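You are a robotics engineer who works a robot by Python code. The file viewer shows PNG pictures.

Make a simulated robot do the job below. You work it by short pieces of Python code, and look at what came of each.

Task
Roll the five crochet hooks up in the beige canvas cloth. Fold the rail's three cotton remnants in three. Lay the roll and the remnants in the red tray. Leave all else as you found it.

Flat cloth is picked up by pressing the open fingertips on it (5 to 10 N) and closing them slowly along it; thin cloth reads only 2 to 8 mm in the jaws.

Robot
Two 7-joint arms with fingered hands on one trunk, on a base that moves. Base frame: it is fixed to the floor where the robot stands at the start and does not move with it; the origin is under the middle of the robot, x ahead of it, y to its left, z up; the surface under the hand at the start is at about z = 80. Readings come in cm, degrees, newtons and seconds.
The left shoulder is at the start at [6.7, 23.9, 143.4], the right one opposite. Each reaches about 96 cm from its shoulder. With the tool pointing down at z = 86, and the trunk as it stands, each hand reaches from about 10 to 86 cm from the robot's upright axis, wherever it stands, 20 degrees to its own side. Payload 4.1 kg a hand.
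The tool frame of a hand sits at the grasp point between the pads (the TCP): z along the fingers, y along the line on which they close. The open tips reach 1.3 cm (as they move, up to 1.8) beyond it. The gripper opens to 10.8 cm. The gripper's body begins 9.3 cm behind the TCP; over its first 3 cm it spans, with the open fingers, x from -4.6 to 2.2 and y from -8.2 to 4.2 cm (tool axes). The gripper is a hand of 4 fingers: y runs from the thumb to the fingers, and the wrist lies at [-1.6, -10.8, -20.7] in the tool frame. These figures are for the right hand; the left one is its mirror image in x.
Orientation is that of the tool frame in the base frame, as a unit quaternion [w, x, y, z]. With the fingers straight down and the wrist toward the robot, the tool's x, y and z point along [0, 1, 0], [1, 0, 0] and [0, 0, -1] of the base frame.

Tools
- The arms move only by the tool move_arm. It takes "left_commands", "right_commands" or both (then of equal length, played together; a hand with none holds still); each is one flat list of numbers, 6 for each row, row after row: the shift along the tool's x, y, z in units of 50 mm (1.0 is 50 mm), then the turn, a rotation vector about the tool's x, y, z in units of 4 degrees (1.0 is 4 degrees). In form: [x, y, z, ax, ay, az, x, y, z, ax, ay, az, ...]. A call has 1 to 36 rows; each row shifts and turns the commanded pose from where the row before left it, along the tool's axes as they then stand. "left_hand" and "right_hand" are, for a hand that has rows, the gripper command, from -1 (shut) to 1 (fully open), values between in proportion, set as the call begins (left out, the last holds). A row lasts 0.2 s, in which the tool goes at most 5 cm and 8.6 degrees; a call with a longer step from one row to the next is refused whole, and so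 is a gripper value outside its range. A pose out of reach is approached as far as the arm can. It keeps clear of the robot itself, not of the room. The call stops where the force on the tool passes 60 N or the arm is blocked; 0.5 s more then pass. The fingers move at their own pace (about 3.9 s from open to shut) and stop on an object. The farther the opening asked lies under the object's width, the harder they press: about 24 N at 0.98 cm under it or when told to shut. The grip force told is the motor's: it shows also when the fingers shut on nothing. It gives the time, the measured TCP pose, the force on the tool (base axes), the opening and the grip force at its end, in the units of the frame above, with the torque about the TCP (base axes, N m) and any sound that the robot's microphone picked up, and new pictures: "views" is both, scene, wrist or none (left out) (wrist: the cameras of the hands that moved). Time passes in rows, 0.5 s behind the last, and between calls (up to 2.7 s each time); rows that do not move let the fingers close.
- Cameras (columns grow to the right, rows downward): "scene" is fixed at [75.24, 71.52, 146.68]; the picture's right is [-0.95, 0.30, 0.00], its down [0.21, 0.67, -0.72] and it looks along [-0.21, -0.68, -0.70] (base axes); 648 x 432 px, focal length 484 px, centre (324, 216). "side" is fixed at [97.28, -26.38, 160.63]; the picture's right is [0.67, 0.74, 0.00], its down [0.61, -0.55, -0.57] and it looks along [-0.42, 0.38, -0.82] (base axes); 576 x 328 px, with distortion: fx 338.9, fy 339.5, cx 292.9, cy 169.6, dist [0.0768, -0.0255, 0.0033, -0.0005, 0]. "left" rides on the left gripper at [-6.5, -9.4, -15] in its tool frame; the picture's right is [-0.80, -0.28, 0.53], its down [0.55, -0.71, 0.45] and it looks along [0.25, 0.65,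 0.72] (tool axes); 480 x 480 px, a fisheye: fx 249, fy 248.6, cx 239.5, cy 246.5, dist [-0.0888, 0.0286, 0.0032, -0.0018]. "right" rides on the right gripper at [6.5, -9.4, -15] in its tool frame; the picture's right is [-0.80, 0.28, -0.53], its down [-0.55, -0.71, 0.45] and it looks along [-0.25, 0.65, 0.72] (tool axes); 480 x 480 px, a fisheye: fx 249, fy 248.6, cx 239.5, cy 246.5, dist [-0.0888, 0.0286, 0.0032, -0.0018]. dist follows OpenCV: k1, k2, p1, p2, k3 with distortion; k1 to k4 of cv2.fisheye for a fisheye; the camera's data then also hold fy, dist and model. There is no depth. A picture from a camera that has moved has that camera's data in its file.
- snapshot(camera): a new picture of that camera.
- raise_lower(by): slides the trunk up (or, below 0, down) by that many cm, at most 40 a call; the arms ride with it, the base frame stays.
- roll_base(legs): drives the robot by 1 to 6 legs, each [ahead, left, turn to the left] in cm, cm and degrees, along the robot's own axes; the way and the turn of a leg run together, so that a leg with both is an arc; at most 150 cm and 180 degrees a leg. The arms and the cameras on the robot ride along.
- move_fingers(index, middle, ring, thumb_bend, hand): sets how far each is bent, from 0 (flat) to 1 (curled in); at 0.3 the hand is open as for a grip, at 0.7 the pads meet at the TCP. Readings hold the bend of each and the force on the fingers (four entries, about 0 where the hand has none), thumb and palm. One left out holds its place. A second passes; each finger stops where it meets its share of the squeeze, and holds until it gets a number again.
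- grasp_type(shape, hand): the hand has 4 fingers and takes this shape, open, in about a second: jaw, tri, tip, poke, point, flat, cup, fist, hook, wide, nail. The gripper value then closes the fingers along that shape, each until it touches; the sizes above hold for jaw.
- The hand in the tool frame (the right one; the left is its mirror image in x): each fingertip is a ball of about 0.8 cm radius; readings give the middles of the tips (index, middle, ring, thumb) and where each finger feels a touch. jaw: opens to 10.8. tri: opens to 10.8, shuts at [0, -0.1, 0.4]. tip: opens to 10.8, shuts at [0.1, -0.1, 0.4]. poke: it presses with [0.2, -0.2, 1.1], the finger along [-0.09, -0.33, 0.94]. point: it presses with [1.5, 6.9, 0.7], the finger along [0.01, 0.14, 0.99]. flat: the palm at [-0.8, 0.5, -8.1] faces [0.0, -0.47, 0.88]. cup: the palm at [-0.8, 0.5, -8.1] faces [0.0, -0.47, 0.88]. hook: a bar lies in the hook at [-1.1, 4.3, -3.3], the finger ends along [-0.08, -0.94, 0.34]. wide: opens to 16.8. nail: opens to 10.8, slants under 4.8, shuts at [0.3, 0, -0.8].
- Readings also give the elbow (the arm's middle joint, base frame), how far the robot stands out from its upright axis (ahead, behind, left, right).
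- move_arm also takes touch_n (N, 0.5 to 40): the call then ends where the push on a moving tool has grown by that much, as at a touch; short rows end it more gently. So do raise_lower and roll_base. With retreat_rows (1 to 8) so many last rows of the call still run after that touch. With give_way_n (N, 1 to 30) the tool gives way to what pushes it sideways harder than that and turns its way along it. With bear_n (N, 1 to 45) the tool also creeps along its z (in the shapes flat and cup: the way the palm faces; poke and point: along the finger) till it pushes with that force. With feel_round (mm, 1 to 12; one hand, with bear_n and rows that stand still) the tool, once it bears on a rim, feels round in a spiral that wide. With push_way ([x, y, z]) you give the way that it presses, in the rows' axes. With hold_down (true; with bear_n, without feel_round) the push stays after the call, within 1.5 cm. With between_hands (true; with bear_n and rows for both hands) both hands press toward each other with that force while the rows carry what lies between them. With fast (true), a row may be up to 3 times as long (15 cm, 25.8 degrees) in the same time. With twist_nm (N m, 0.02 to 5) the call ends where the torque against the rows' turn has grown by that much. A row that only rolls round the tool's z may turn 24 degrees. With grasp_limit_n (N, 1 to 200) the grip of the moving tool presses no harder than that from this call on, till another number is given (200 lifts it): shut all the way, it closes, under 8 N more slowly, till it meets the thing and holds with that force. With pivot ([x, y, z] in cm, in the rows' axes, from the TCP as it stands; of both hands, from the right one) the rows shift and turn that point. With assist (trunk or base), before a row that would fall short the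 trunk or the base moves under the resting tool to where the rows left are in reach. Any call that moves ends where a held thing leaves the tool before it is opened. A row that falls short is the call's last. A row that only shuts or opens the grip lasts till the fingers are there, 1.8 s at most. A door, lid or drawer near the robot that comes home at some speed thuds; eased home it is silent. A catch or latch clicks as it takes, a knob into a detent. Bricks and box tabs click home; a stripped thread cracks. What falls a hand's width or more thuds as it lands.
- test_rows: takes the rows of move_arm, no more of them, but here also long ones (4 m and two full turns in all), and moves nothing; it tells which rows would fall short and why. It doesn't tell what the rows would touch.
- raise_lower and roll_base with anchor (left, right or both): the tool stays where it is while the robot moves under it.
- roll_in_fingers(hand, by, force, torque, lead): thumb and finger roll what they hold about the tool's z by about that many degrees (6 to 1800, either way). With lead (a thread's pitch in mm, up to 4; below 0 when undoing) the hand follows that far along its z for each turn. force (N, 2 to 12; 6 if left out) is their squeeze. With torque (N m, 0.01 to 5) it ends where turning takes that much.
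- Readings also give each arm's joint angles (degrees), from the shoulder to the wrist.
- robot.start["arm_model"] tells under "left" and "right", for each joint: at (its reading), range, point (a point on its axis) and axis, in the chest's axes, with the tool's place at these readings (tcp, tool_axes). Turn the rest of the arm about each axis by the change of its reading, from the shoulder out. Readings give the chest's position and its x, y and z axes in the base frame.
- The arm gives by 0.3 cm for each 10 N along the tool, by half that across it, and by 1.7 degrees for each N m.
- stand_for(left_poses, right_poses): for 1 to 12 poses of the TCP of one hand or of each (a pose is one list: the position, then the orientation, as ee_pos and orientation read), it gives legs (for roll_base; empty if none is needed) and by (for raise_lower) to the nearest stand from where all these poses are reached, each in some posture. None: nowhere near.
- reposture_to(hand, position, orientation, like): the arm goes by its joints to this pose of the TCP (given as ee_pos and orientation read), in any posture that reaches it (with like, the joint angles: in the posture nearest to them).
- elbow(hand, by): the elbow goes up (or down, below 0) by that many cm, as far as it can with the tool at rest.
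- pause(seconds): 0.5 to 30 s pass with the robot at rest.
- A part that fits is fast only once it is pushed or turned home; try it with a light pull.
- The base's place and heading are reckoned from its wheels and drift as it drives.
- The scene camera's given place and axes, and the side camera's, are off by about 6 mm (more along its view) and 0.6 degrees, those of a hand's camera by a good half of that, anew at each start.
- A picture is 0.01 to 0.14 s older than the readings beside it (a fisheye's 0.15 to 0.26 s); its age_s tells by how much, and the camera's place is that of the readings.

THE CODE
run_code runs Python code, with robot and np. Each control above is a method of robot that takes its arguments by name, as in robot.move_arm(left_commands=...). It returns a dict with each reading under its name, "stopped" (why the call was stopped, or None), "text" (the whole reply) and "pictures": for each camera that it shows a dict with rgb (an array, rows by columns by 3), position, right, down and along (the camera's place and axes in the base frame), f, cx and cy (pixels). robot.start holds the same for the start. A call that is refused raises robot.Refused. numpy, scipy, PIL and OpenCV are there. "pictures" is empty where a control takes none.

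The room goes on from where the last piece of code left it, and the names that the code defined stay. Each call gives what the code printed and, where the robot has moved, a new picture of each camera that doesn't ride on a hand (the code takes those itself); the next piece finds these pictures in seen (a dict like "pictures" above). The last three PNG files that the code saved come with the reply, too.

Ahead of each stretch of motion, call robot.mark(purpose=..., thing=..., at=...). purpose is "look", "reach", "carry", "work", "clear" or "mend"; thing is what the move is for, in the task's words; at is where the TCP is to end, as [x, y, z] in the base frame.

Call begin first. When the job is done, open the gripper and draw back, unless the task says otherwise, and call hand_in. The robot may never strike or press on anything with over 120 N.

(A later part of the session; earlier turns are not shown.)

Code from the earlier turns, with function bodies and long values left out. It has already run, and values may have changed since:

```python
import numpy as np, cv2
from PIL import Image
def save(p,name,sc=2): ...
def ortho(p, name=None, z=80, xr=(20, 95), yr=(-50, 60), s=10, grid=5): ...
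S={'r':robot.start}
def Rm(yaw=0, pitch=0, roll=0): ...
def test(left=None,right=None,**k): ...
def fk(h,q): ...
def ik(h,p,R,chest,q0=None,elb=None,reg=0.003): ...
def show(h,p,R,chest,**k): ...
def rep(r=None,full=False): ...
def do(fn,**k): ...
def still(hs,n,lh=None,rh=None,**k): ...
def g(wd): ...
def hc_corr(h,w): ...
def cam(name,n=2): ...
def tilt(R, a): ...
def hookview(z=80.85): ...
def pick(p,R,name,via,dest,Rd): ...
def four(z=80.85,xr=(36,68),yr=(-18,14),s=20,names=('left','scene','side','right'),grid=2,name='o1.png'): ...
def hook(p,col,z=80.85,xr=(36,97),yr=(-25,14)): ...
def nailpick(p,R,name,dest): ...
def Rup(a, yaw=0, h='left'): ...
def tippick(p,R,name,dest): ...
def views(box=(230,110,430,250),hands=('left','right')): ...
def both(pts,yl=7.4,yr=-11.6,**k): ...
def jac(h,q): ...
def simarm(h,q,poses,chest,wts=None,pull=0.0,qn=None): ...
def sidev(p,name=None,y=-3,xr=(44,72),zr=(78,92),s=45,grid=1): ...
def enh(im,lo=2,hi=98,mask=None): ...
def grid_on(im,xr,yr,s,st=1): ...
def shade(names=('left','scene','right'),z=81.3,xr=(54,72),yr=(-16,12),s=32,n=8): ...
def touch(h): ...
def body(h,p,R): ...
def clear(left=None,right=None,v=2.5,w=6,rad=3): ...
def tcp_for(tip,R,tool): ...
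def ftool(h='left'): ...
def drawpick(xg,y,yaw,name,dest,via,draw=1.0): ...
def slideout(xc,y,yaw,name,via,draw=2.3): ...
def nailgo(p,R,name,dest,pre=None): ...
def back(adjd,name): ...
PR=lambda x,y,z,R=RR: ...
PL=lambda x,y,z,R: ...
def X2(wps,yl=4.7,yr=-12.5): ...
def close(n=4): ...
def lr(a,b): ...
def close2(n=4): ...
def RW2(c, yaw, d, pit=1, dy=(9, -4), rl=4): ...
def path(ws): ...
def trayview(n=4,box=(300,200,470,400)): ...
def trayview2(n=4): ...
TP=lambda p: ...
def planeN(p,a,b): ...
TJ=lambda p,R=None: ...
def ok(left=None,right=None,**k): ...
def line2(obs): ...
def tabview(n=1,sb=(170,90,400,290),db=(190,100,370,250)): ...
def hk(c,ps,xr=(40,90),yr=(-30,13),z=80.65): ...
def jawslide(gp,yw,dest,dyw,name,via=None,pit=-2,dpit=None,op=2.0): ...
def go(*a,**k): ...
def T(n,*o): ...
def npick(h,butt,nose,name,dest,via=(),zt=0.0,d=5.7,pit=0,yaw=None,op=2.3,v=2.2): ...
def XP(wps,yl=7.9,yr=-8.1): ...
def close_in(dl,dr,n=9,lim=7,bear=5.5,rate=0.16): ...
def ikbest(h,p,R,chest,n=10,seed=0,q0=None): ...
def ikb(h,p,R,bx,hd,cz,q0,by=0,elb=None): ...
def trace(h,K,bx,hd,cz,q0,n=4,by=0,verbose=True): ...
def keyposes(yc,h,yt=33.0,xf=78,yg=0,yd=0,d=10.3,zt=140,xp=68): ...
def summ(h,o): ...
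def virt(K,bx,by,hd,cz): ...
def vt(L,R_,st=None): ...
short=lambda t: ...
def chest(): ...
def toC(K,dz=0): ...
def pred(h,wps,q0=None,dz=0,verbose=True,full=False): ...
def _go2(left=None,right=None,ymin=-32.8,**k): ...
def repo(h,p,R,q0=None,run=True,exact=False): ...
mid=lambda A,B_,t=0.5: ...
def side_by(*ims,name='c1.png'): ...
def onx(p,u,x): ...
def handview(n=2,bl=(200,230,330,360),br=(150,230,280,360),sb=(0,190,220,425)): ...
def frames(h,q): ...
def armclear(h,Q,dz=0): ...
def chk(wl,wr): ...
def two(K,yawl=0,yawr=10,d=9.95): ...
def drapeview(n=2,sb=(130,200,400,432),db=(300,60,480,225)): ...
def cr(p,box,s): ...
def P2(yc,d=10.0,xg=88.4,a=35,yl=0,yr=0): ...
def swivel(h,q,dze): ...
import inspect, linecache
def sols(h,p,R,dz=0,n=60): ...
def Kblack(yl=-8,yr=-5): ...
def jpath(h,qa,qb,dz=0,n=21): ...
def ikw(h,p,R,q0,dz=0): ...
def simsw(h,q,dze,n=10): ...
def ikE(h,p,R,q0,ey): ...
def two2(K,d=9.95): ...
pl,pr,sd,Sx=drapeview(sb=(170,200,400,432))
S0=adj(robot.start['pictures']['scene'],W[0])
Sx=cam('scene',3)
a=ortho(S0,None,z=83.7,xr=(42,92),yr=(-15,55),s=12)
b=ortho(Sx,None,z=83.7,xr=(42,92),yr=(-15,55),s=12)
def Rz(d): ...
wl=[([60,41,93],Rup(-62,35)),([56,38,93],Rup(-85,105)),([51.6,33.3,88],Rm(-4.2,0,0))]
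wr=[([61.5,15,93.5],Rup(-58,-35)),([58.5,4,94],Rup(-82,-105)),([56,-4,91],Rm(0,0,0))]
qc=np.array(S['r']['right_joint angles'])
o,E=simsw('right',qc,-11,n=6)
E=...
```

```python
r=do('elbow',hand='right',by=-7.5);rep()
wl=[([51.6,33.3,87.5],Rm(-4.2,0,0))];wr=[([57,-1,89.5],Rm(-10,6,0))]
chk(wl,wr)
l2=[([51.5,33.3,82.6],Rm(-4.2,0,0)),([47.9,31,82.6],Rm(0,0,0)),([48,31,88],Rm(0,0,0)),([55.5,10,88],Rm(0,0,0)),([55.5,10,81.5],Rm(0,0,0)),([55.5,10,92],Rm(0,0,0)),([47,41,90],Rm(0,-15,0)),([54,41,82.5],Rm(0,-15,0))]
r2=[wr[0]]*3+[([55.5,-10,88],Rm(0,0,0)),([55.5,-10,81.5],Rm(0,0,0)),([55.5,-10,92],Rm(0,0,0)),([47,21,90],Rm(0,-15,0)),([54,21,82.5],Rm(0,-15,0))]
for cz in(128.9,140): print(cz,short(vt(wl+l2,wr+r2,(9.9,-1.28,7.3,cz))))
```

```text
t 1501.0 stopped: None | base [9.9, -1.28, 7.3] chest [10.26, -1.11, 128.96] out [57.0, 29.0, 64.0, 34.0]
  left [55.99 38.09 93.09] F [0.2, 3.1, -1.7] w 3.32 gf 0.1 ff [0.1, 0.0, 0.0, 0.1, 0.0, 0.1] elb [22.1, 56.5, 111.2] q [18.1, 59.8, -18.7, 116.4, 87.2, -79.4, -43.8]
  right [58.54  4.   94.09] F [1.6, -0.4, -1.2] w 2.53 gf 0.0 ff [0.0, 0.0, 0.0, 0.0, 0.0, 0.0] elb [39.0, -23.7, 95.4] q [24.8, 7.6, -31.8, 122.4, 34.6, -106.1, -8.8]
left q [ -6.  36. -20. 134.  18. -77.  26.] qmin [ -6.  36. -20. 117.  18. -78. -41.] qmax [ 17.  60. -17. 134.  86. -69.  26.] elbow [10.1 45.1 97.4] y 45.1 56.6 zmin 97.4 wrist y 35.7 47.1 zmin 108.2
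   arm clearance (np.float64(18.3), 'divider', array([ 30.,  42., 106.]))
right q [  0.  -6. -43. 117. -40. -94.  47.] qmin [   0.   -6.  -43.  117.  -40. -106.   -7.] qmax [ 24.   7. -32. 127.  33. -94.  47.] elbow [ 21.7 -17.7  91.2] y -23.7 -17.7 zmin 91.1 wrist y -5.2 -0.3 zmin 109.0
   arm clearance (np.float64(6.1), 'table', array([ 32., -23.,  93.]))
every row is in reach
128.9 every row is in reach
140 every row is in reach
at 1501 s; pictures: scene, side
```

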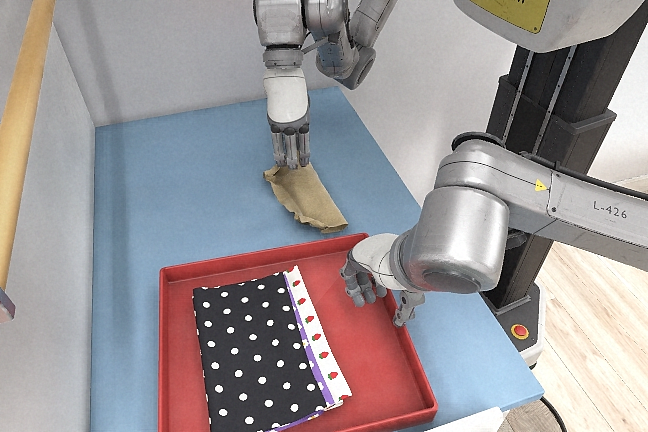

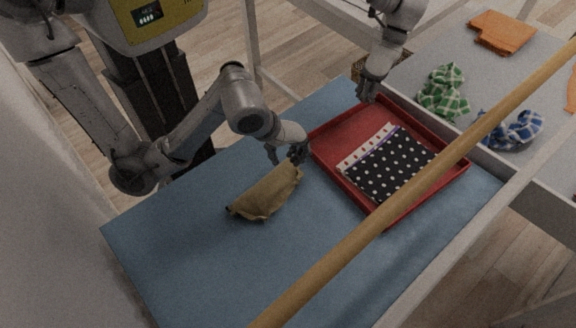

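```python
go(left=wl,right=wr,v=2.0,w=7,ymin=-25);rep(full=True)
pl=cam('left',3);pr=cam('right',3);Sx=cam('scene',3);sd=cam('side',5)
save(np.hstack([pl['rgb'],pr['rgb']]),'l.png',2)
a=ortho(pl,None,z=83.7,xr=(44,62),yr=(14,52),s=22,grid=2);b=ortho(sd,None,z=83.7,xr=(44,62),yr=(14,52),s=22,grid=2)
Image.fromarray(np.vstack([a,b])).save('d1.png')
```

```text
t 1504.4 stopped: None | base [9.9, -1.28, 7.3] chest [10.13, -1.2, 128.97] out [53.0, 29.0, 54.0, 33.0]
  left [51.58 33.28 87.45] F [2.2, 1.6, 1.1] w 3.32 gf 0.0 ff [0.0, 0.0, 0.0, 0.1, 0.0, 0.1] elb [9.8, 44.8, 97.4] q [-6.1, 36.4, -19.4, 134.3, 17.6, -77.0, 25.6]
     tips [[54.14, 32.2, 86.98], [54.19, 34.11, 87.01], [54.39, 35.84, 87.49], [49.01, 33.75, 87.15]] tool [[-0.88, 2.64, 0.47], [1.03, 2.54, 0.45], [2.77, 2.6, -0.02], [0.27, -2.6, 0.3]] [0.56, 0.57, 0.57, 0.57]
  right [57.   -1.05 89.51] F [1.8, -0.4, 0.9] w 2.53 gf 0.0 ff [0.0, 0.0, 0.0, 0.0, 0.0, 0.1] elb [28.6, -24.5, 91.5] q [9.8, 6.3, -52.3, 119.8, -30.4, -104.3, 61.3]
     tips [[59.16, -0.61, 89.33], [58.91, -2.44, 89.31], [58.54, -3.95, 89.77], [54.93, -0.79, 88.95]] tool [[0.81, 2.02, 0.38], [-1.04, 2.09, 0.42], [-2.59, 2.03, -0.04], [-0.1, -2.13, 0.35]] [0.61, 0.6, 0.61, 0.6]
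at 1504 s; pictures: scene, side, l.png, d1.png
```

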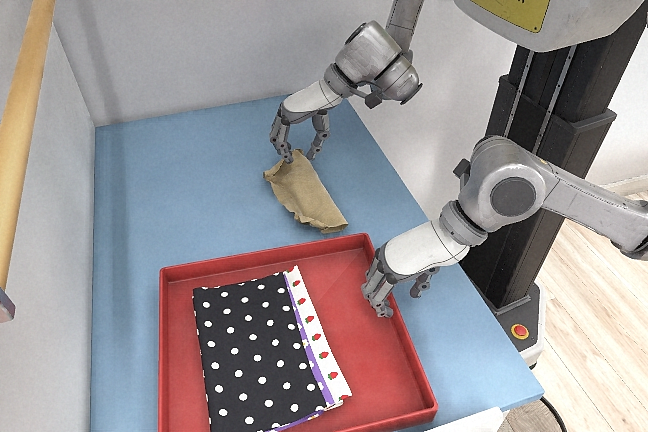

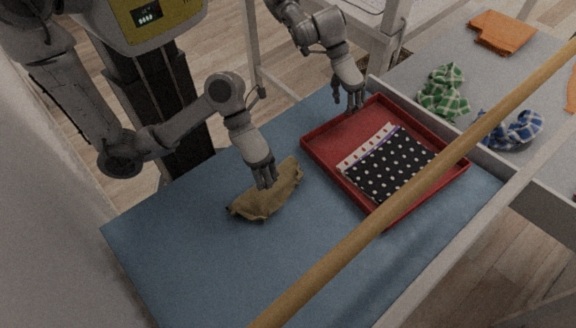

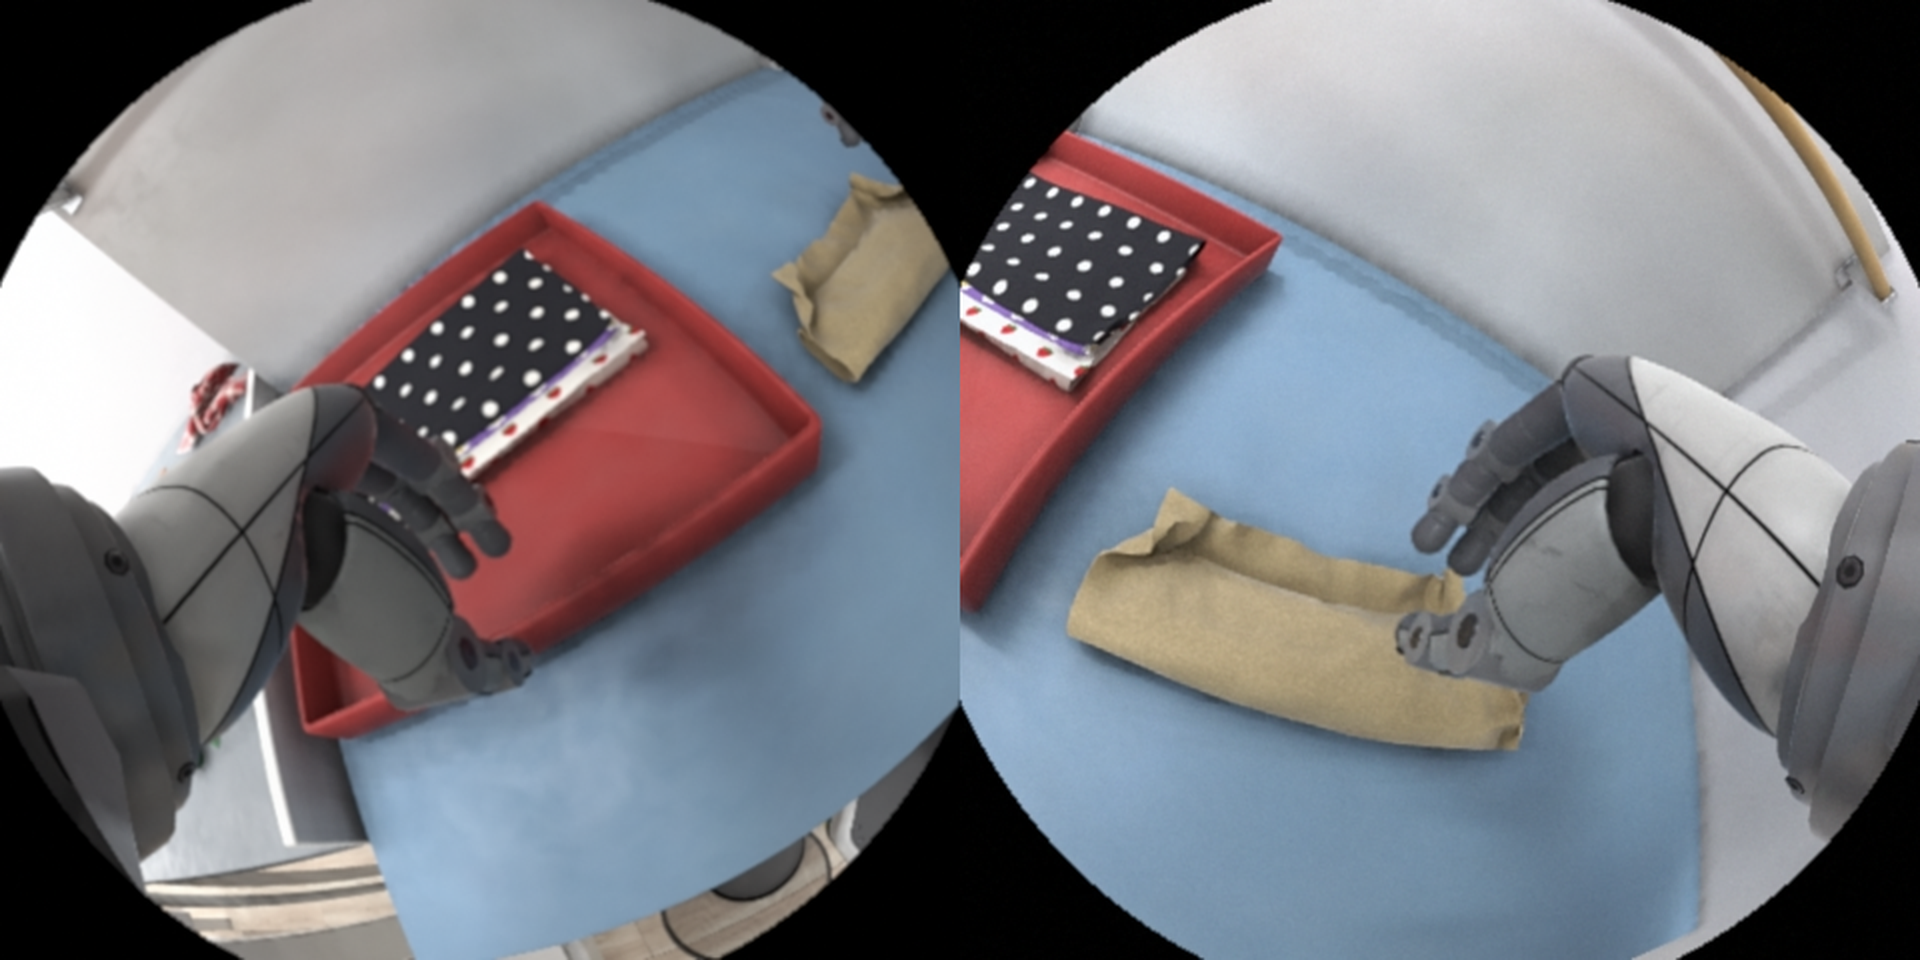

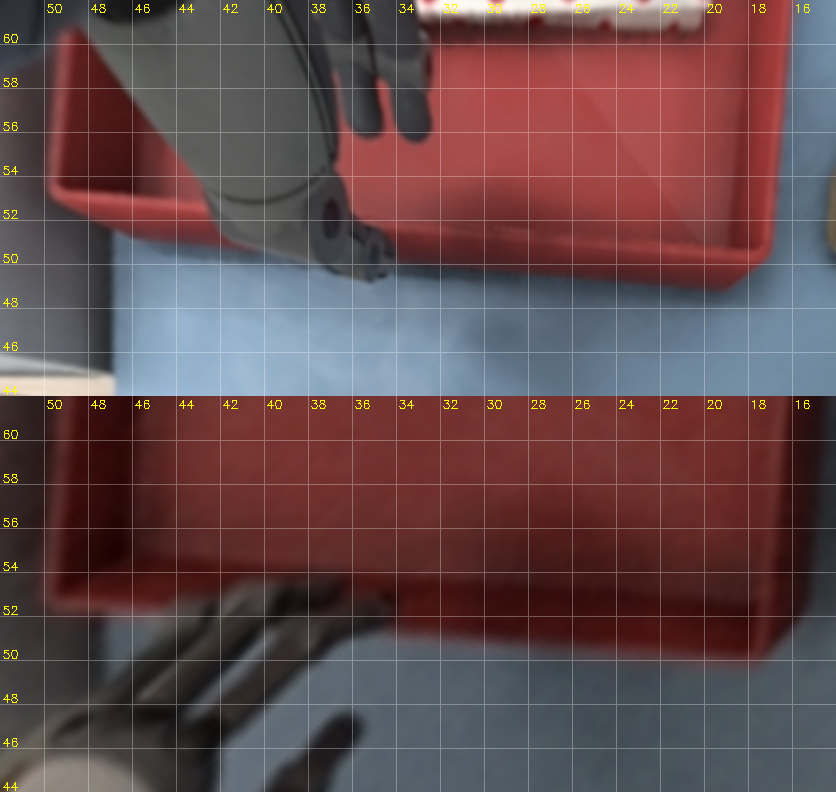

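```python
go(left=[([51.7,33.3,82.75],Rm(-4.2,0,0))],v=1.2,touch_n=8)
still(['left'],7,lh=-1,grasp_limit_n=6);rep(full=True)
r=go(left=[([48.05,30.9,82.75],Rm(0.3,0,0))],v=0.5,w=1,touch_n=16,soft=True) if False else go(left=[([48.05,30.9,82.75],Rm(0.3,0,0))],v=0.5,w=1,touch_n=16)
rep(full=True)
Sx=cam('scene',3)
a=ortho(S0,None,z=83.7,xr=(42,92),yr=(-15,55),s=12);b=ortho(Sx,None,z=83.7,xr=(42,92),yr=(-15,55),s=12)
Image.fromarray(np.hstack([a,b])).save('d1.png')
```

```text
> left_touch: [[-0.85, 0.16, 0.56], [1.03, 0.14, 0.39], [2.78, 0.07, 0.08], [-0.06, -0.51, 0.31]]
t 1510.0 stopped: None | base [9.9, -1.28, 7.3] chest [10.12, -1.2, 128.97] out [52.0, 29.0, 52.0, 33.0]
  left [51.7  33.36 82.78] F [1.8, -1.0, -0.4] w 0.11 gf 6.4 ff [3.4, 0.9, 2.5, 0.0, 5.9, 0.0] elb [8.5, 43.3, 96.7] q [-8.2, 34.2, -21.2, 127.9, 14.5, -69.8, 23.6]
     tips [[52.26, 32.42, 82.32], [52.54, 34.1, 82.37], [52.58, 35.97, 82.68], [50.43, 33.34, 82.44]] tool [[-0.9, 0.63, 0.46], [0.8, 0.78, 0.41], [2.67, 0.69, 0.11], [-0.11, -1.27, 0.34]] [0.7, 0.7, 0.7, 0.68]
  right [56.98 -1.04 89.52] F [1.5, -0.3, 1.2] w 2.53 gf 0.0 ff [0.1, 0.0, 0.0, 0.1, 0.0, 0.0] elb [28.6, -24.5, 91.5] q [9.8, 6.3, -52.3, 119.8, -30.4, -104.3, 61.2]
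     tips [[59.14, -0.59, 89.34], [58.89, -2.43, 89.32], [58.52, -3.94, 89.78], [54.91, -0.78, 88.96]] tool [[0.81, 2.02, 0.38], [-1.04, 2.09, 0.42], [-2.59, 2.03, -0.04], [-0.1, -2.13, 0.35]] [0.61, 0.6, 0.61, 0.6]
   > left_touch: [[-0.85, 0.16, 0.53], [0.99, 0.03, 0.47], [2.79, 0.11, 0.14], [-0.1, -0.51, 0.32]]
t 1512.5 stopped: None | base [9.9, -1.28, 7.3] chest [10.1, -1.2, 128.97] out [52.0, 29.0, 50.0, 33.0]
  left [48.05 30.89 82.78] F [2.1, 3.9, -0.7] w 0.13 gf 6.2 ff [3.8, 1.0, 2.0, 0.0, 5.4, 0.1] elb [5.1, 40.3, 95.6] q [-13.4, 30.1, -23.4, 132.5, 5.9, -72.4, 27.4]
     tips [[48.72, 29.96, 82.28], [48.84, 31.86, 82.48], [48.84, 33.7, 82.61], [46.91, 30.88, 82.47]] tool [[-0.93, 0.67, 0.51], [0.97, 0.79, 0.29], [2.81, 0.8, 0.15], [-0.01, -1.14, 0.31]] [0.7, 0.7, 0.7, 0.68]
  right [56.98 -1.03 89.52] F [1.7, -0.4, 1.1] w 2.53 gf 0.2 ff [0.0, 0.1, 0.0, 0.0, 0.0, 0.0] elb [28.6, -24.5, 91.5] q [9.8, 6.3, -52.3, 119.8, -30.3, -104.3, 61.2]
     tips [[59.14, -0.58, 89.34], [58.89, -2.42, 89.32], [58.52, -3.93, 89.78], [54.91, -0.77, 88.96]] tool [[0.81, 2.02, 0.38], [-1.04, 2.09, 0.42], [-2.59, 2.03, -0.04], [-0.1, -2.13, 0.35]] [0.61, 0.6, 0.61, 0.6]
at 1512 s; pictures: scene, side, d1.png
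```

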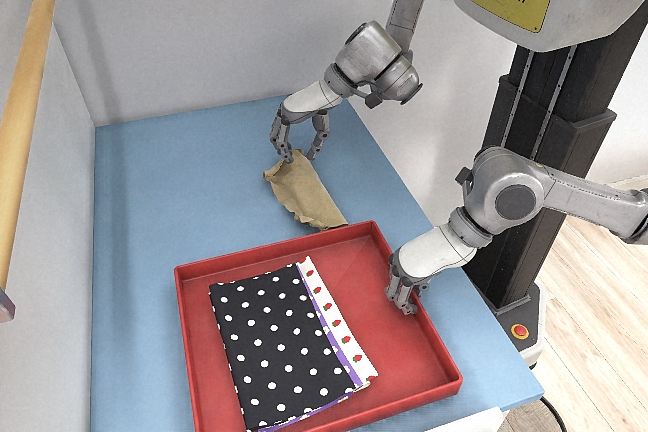

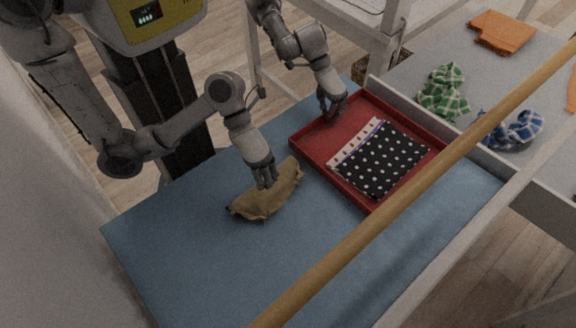

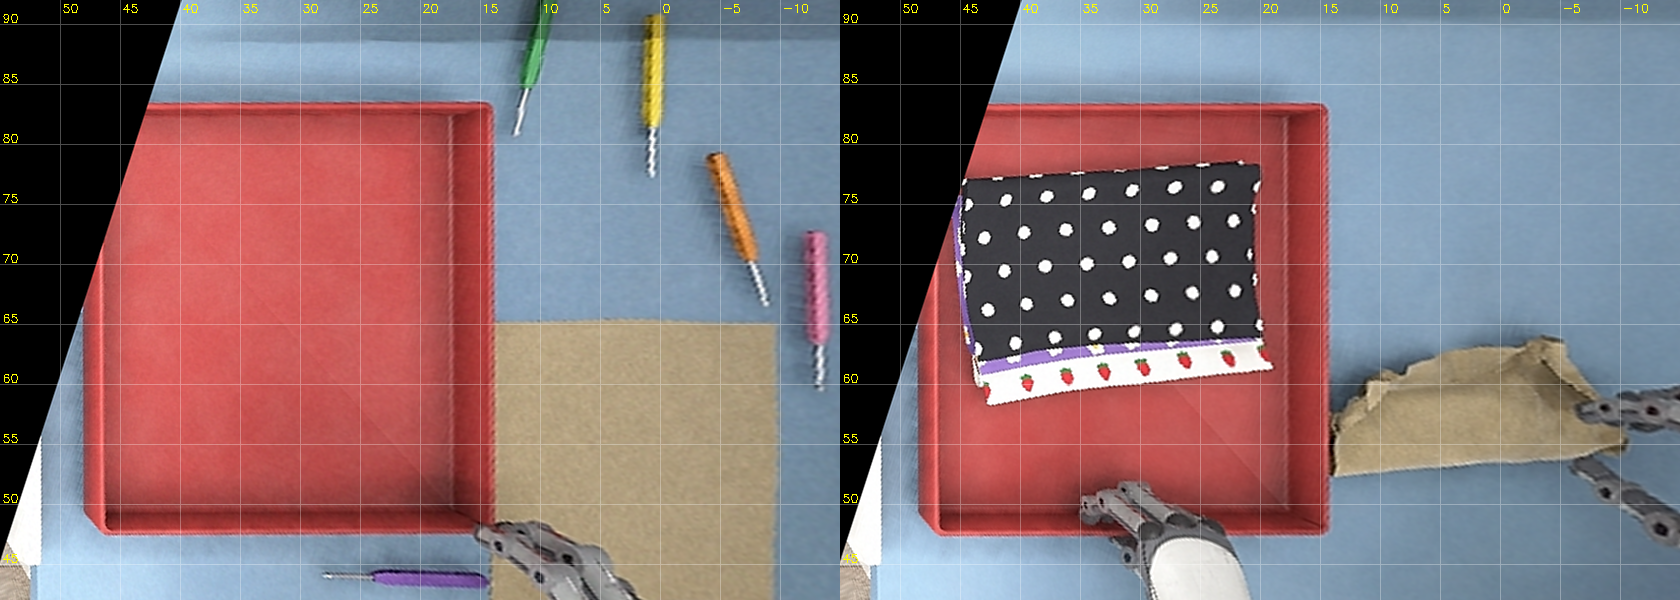

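```python
robot.mark(purpose='clear',thing='red tray',at=[48,30.9,92.8])
go(left=[([48.05,30.9,83.4],Rm(0.3,0,0))],lh=g(3.0),v=0.12,hold=1);rep()
r=do('raise_lower',by=9.0);rep()
wl=[([53,18,91],Rm(0,2,0)),([55,10.5,87.5],Rm(0,2,-3))];wr=[([56.5,-6,92],Rm(-6,6,0)),([56,-9.5,87.5],Rm(-4,4,3))]
chk(wl,wr);clear(wl,wr)
```

```text
t 1515.5 stopped: None | base [9.9, -1.28, 7.3] chest [10.09, -1.21, 128.97] out [52.0, 29.0, 50.0, 33.0]
  left [48.01 30.83 83.34] F [0.8, 2.6, -1.0] w 2.84 gf 0.1 ff [0.1, 0.0, 0.0, 0.0, 0.1, 0.0] elb [5.2, 40.2, 95.5] q [-13.2, 29.9, -23.5, 133.3, 5.2, -73.8, 27.8]
  right [56.98 -1.04 89.52] F [1.9, -0.3, 0.9] w 2.53 gf 0.0 ff [0.1, 0.0, 0.1, 0.1, 0.0, 0.0] elb [28.6, -24.5, 91.5] q [9.8, 6.3, -52.3, 119.7, -30.3, -104.3, 61.2]
t 1517.1 stopped: None | base [9.9, -1.28, 7.3] chest [10.11, -1.22, 137.97] out [52.0, 29.0, 49.0, 34.0]
  left [48.06 30.82 92.31] F [1.6, 2.6, -0.3] w 2.84 gf 0.1 ff [0.0, 0.1, 0.0, 0.0, 0.0, 0.0] elb [5.2, 40.0, 104.5] q [-13.2, 29.6, -23.3, 133.2, 5.3, -73.8, 27.5]
  right [57.   -1.05 98.48] F [1.3, -1.2, -2.0] w 2.53 gf 0.0 ff [0.0, 0.1, 0.1, 0.0, 0.0, 0.0] elb [28.8, -24.7, 100.6] q [10.1, 6.7, -52.6, 119.8, -30.0, -104.5, 61.8]
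left q [ -3.   7. -42. 113. -16. -72.  36.] qmin [-12.   7. -42. 113. -16. -77.  28.] qmax [ -3.  28. -25. 133.   4. -72.  36.] elbow [13.5 26.2 99.7] y 26.2 39.3 zmin 99.7 wrist y 13.2 31.2 zmin 107.7
   arm clearance (np.float64(18.1), 'table', array([ 30.,  15., 102.]))
right q [ -2.  23. -49. 117. -22. -78.  67.] qmin [  -2.    8.  -53.  117.  -30. -103.   62.] qmax [  9.  23. -49. 120. -22. -78.  67.] elbow [ 22.4 -36.7 101.9] y -36.7 -25.8 zmin 100.5 wrist y -11.3 -1.2 zmin 107.3
   arm clearance (np.float64(-3.2), 'wall', array([ 25., -38., 103.]))
every row is in reach
clear [13.6 11.8  9.9  8.1  6.4  5.4  4.8  4.   3.1  2.7]
at 1517 s; pictures: scene, side
```

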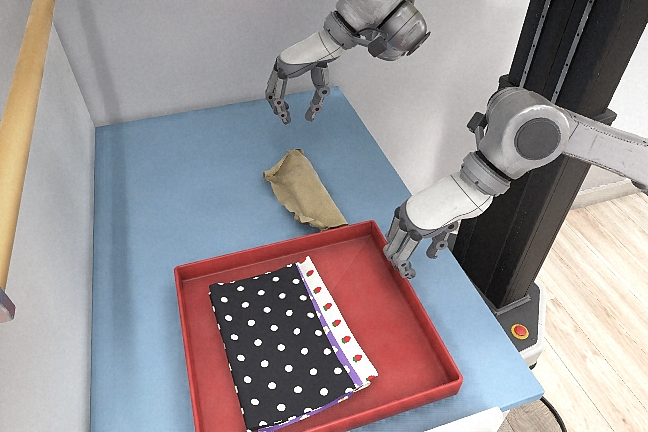

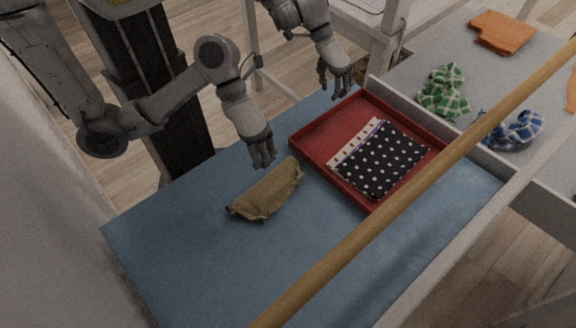

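```python
prev_pr,prev_pl=pr,pl
pl=cam('left',4);pr=cam('right',4);sd=cam('side',8);Sx=cam('scene',4)
q=dict(sd);q['rgb']=np.clip((sd['rgb']/255.)**0.7*330,0,255).astype(np.uint8)
ims=[ortho(p,None,z=81.3,xr=(48,68),yr=(-15,17),s=28,grid=2) for p in (prev_pr,pr,q,Sx)]
Image.fromarray(np.vstack([np.hstack(ims[:2]),np.hstack(ims[2:])])).save('o1.png')
side_by(cr(prev_pl,(375,75,480,200),7),cr(prev_pr,(40,230,170,350),7),name='c1.png')
side_by(cr(Sx,(255,140,355,240),9),cr(q,(220,148,310,228),10),name='c2.png')
```

```text
at 1517 s; pictures: c1.png, t.png, c2.png
```

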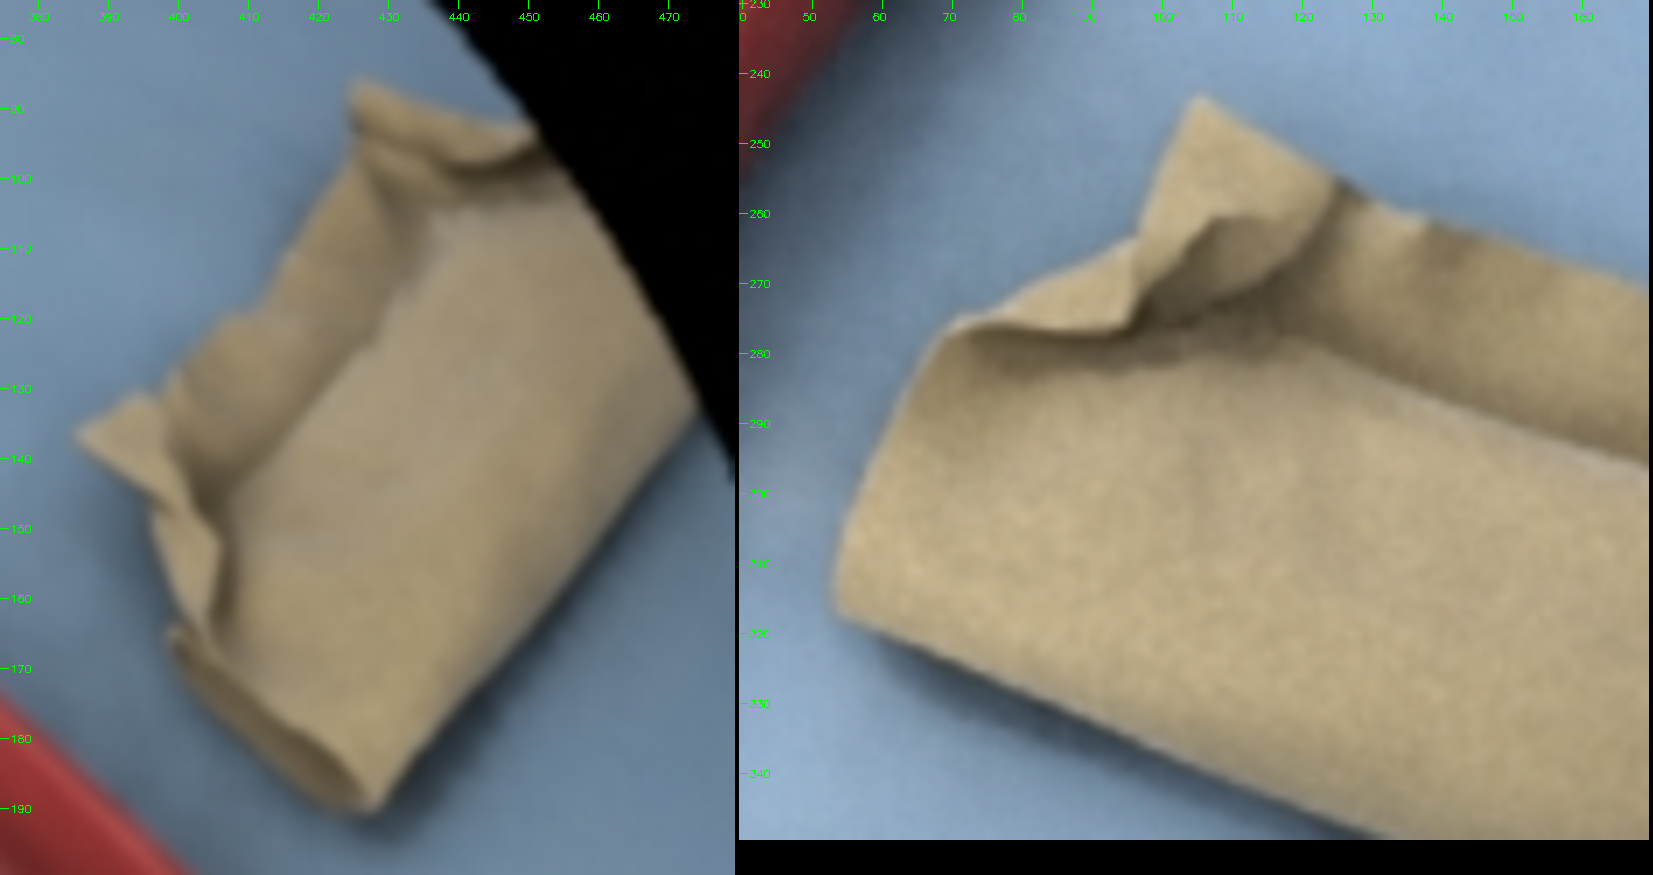

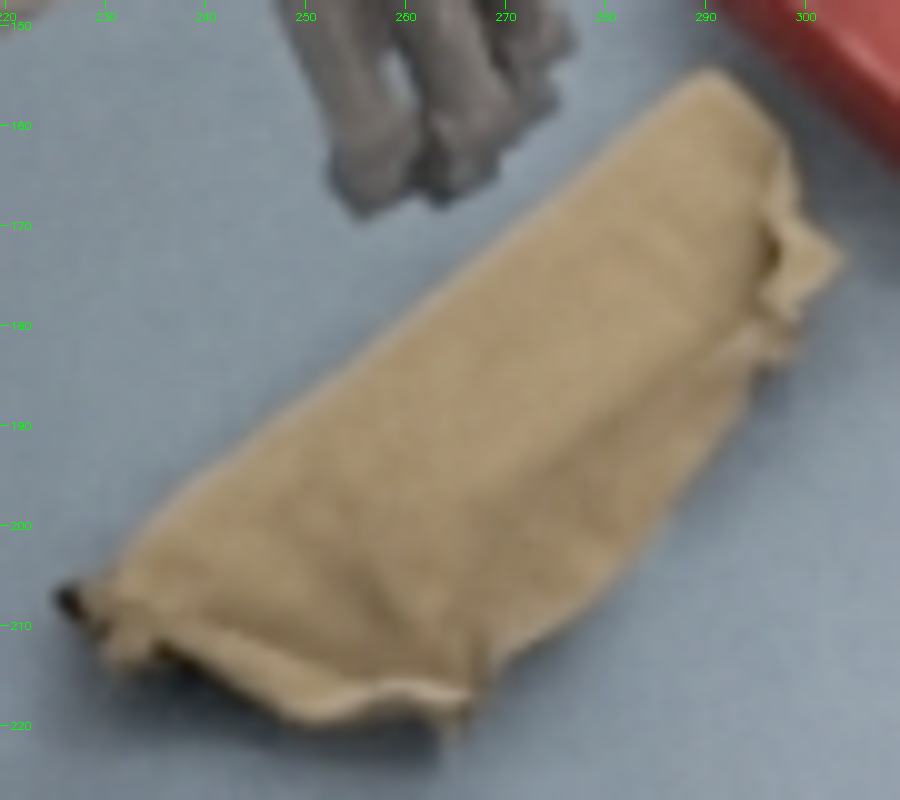

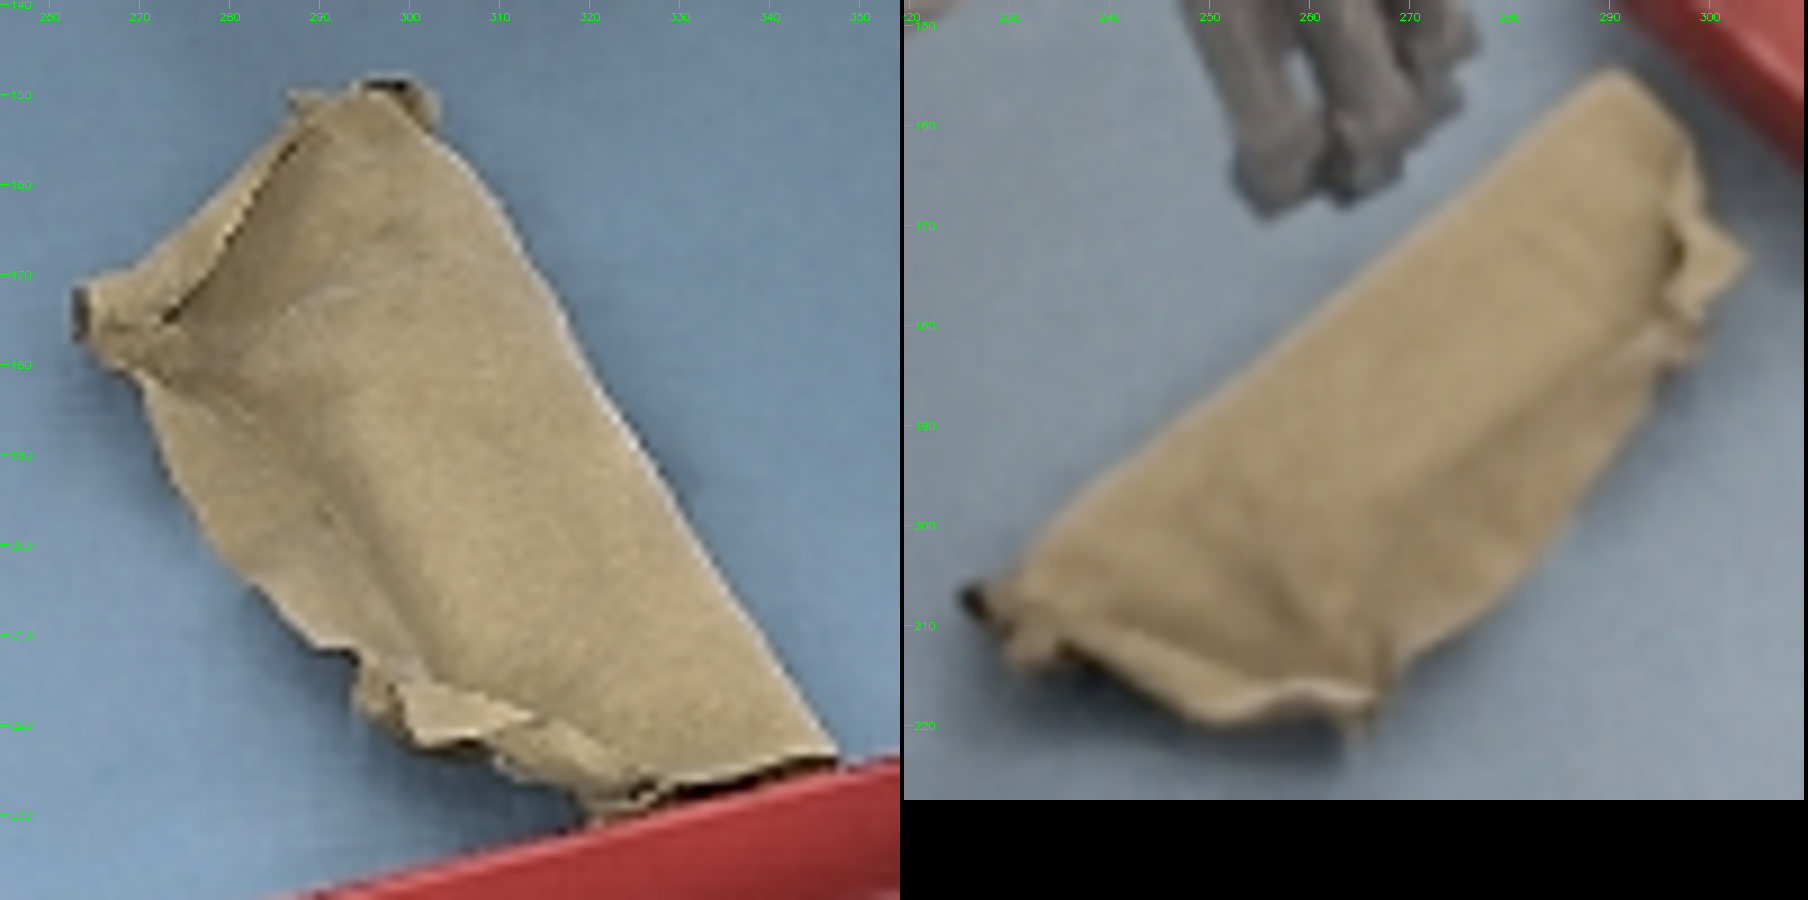

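View o1.png

```text
The path o1.png is not an absolute path, it should start with `/`. Maybe you meant /o1.png?
```

```python
import os;print(os.getcwd())
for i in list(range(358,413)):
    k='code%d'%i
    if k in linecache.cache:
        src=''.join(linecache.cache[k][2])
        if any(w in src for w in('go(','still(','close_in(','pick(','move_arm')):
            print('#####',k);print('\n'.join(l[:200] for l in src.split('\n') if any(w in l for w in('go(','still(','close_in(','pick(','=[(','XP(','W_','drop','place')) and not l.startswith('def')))
```

```text
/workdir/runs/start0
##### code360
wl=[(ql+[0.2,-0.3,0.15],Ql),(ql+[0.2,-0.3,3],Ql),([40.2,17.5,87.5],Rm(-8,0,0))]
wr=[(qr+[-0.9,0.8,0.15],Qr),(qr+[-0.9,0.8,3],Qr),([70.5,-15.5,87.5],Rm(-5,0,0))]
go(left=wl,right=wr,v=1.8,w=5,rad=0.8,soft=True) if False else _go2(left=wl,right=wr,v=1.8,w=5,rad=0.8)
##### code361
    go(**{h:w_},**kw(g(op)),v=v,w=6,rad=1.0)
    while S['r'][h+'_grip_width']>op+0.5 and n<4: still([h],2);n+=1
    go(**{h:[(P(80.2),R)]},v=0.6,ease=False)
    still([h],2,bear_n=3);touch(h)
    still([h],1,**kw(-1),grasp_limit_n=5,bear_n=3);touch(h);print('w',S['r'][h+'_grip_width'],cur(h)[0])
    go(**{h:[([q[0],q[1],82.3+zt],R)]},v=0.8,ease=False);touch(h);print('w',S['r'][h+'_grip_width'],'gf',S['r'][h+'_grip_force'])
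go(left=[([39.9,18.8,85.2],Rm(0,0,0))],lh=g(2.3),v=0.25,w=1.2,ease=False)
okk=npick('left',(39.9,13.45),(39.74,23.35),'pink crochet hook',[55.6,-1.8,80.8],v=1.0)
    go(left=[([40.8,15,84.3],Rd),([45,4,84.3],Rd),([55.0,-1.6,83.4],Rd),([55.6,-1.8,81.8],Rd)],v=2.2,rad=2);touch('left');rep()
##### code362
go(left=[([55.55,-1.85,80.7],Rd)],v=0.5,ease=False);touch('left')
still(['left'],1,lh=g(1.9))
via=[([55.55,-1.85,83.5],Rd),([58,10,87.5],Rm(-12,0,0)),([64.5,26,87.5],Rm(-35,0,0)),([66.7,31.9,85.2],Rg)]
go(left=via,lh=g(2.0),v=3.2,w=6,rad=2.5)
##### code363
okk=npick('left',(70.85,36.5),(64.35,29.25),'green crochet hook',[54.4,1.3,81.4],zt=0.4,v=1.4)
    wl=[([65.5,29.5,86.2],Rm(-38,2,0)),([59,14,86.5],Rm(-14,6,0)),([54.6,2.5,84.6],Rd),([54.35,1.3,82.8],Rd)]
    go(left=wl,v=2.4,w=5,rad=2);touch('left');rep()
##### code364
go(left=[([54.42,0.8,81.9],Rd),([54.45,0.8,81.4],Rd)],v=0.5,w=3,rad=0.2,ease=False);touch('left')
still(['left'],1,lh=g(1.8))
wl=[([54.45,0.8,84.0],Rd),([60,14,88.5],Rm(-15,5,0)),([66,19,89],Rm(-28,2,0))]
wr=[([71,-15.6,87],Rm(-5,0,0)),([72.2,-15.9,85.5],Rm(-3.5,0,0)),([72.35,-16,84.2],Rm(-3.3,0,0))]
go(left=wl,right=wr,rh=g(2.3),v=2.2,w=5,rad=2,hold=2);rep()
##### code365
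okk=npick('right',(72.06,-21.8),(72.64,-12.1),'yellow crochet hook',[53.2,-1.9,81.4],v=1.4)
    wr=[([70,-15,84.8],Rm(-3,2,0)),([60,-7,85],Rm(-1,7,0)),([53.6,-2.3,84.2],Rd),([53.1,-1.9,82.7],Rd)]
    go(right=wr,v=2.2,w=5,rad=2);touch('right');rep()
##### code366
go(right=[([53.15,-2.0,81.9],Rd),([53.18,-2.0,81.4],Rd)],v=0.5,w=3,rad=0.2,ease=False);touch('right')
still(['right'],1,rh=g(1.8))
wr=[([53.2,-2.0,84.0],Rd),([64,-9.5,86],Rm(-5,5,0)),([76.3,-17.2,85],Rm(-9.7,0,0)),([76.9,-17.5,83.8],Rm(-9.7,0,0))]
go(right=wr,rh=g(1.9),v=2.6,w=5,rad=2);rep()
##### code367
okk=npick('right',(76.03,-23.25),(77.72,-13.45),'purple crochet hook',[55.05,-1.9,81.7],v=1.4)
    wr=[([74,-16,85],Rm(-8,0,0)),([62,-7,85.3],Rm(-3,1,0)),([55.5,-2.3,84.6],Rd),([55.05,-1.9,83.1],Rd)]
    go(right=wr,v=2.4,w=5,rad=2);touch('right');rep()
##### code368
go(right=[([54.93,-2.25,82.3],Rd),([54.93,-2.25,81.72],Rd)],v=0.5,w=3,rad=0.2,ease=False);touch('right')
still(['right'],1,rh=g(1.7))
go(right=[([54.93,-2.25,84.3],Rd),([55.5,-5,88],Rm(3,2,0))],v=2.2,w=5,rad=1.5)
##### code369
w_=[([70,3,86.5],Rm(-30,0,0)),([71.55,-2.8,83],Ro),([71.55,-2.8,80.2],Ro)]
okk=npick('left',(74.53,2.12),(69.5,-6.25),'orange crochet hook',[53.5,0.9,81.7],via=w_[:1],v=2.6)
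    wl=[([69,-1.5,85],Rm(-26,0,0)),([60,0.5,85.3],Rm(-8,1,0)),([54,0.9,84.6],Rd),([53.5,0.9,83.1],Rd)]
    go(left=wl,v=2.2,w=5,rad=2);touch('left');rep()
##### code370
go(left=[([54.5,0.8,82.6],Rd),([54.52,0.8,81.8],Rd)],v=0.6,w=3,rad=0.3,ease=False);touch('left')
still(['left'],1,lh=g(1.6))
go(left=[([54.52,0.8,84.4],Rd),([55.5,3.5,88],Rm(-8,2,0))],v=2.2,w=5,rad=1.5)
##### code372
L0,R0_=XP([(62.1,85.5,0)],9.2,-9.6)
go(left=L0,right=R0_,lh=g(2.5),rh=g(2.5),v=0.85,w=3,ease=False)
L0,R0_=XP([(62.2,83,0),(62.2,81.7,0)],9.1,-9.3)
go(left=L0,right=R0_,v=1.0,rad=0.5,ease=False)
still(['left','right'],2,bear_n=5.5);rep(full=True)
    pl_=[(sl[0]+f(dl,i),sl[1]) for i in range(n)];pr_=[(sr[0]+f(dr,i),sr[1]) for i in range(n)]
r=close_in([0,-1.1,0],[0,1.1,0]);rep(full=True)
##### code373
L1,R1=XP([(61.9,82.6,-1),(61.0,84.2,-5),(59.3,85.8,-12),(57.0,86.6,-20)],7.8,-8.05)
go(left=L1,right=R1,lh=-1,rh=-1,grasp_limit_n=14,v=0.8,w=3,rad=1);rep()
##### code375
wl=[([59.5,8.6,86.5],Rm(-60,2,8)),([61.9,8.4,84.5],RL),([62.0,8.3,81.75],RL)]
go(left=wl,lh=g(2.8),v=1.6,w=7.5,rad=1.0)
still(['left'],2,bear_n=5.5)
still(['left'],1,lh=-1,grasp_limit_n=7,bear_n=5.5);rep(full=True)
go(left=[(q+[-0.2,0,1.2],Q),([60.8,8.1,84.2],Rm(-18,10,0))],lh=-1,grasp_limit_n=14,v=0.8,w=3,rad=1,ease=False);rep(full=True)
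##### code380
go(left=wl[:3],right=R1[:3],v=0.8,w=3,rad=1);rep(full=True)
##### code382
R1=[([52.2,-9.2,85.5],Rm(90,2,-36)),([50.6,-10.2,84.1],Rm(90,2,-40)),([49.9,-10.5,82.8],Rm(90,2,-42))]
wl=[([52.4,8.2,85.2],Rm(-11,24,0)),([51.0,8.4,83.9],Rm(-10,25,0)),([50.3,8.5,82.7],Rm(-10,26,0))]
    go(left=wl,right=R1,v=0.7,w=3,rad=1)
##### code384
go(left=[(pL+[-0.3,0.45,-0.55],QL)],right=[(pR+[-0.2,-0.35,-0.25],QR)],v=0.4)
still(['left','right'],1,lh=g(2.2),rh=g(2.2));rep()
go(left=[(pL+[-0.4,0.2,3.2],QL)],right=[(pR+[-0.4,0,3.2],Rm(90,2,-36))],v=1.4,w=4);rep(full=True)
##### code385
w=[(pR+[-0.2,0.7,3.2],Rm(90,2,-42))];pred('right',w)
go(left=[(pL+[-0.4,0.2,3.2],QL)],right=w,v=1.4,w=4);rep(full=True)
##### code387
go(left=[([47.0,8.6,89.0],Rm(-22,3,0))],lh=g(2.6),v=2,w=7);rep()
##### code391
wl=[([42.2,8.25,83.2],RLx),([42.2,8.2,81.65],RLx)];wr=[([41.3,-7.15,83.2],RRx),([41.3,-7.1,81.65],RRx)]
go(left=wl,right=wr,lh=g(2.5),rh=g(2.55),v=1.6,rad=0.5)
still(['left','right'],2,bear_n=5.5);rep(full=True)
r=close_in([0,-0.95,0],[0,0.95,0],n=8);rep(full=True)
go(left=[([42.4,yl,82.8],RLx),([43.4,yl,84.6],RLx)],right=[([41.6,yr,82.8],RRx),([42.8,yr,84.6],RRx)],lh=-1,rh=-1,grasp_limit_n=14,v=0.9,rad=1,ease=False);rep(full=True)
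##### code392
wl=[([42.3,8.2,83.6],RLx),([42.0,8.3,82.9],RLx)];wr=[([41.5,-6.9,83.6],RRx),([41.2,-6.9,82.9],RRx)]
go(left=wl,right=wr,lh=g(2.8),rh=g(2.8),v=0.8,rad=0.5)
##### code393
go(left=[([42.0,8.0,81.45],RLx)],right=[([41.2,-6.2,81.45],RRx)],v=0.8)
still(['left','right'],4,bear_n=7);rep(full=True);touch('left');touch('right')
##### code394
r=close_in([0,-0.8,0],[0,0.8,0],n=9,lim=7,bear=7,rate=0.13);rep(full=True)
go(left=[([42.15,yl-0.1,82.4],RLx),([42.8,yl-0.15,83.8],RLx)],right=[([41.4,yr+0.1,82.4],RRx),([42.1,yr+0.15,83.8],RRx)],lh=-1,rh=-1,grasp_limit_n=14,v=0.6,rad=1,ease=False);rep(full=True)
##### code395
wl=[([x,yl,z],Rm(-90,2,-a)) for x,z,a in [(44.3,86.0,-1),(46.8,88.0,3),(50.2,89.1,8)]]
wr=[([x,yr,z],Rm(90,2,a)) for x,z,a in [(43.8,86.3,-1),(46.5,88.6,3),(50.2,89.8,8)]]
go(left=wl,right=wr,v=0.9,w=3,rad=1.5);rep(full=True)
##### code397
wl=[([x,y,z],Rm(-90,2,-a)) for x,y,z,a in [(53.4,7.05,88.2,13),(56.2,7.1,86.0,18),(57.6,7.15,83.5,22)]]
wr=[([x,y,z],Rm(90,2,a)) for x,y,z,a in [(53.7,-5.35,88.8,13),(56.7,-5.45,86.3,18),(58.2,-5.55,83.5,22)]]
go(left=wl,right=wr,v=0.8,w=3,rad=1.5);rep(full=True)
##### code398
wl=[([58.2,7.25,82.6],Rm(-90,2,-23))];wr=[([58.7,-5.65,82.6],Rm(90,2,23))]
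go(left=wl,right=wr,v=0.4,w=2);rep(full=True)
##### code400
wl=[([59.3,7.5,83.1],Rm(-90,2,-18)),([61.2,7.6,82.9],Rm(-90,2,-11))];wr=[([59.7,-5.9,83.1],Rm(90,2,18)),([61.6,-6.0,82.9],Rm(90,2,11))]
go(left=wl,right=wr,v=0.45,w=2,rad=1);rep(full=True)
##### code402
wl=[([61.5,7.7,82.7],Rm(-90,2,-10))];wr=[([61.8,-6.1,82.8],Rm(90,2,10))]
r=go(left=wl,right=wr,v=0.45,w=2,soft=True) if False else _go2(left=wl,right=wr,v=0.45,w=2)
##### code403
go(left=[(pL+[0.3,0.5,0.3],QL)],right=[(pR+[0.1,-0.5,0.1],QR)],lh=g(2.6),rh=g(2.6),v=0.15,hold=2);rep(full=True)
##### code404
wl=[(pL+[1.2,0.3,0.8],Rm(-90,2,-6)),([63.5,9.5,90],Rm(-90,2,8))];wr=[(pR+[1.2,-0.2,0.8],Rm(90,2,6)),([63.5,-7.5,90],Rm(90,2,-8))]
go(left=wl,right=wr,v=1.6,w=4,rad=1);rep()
at 1517 s; pictures: none, as the robot has not moved
```

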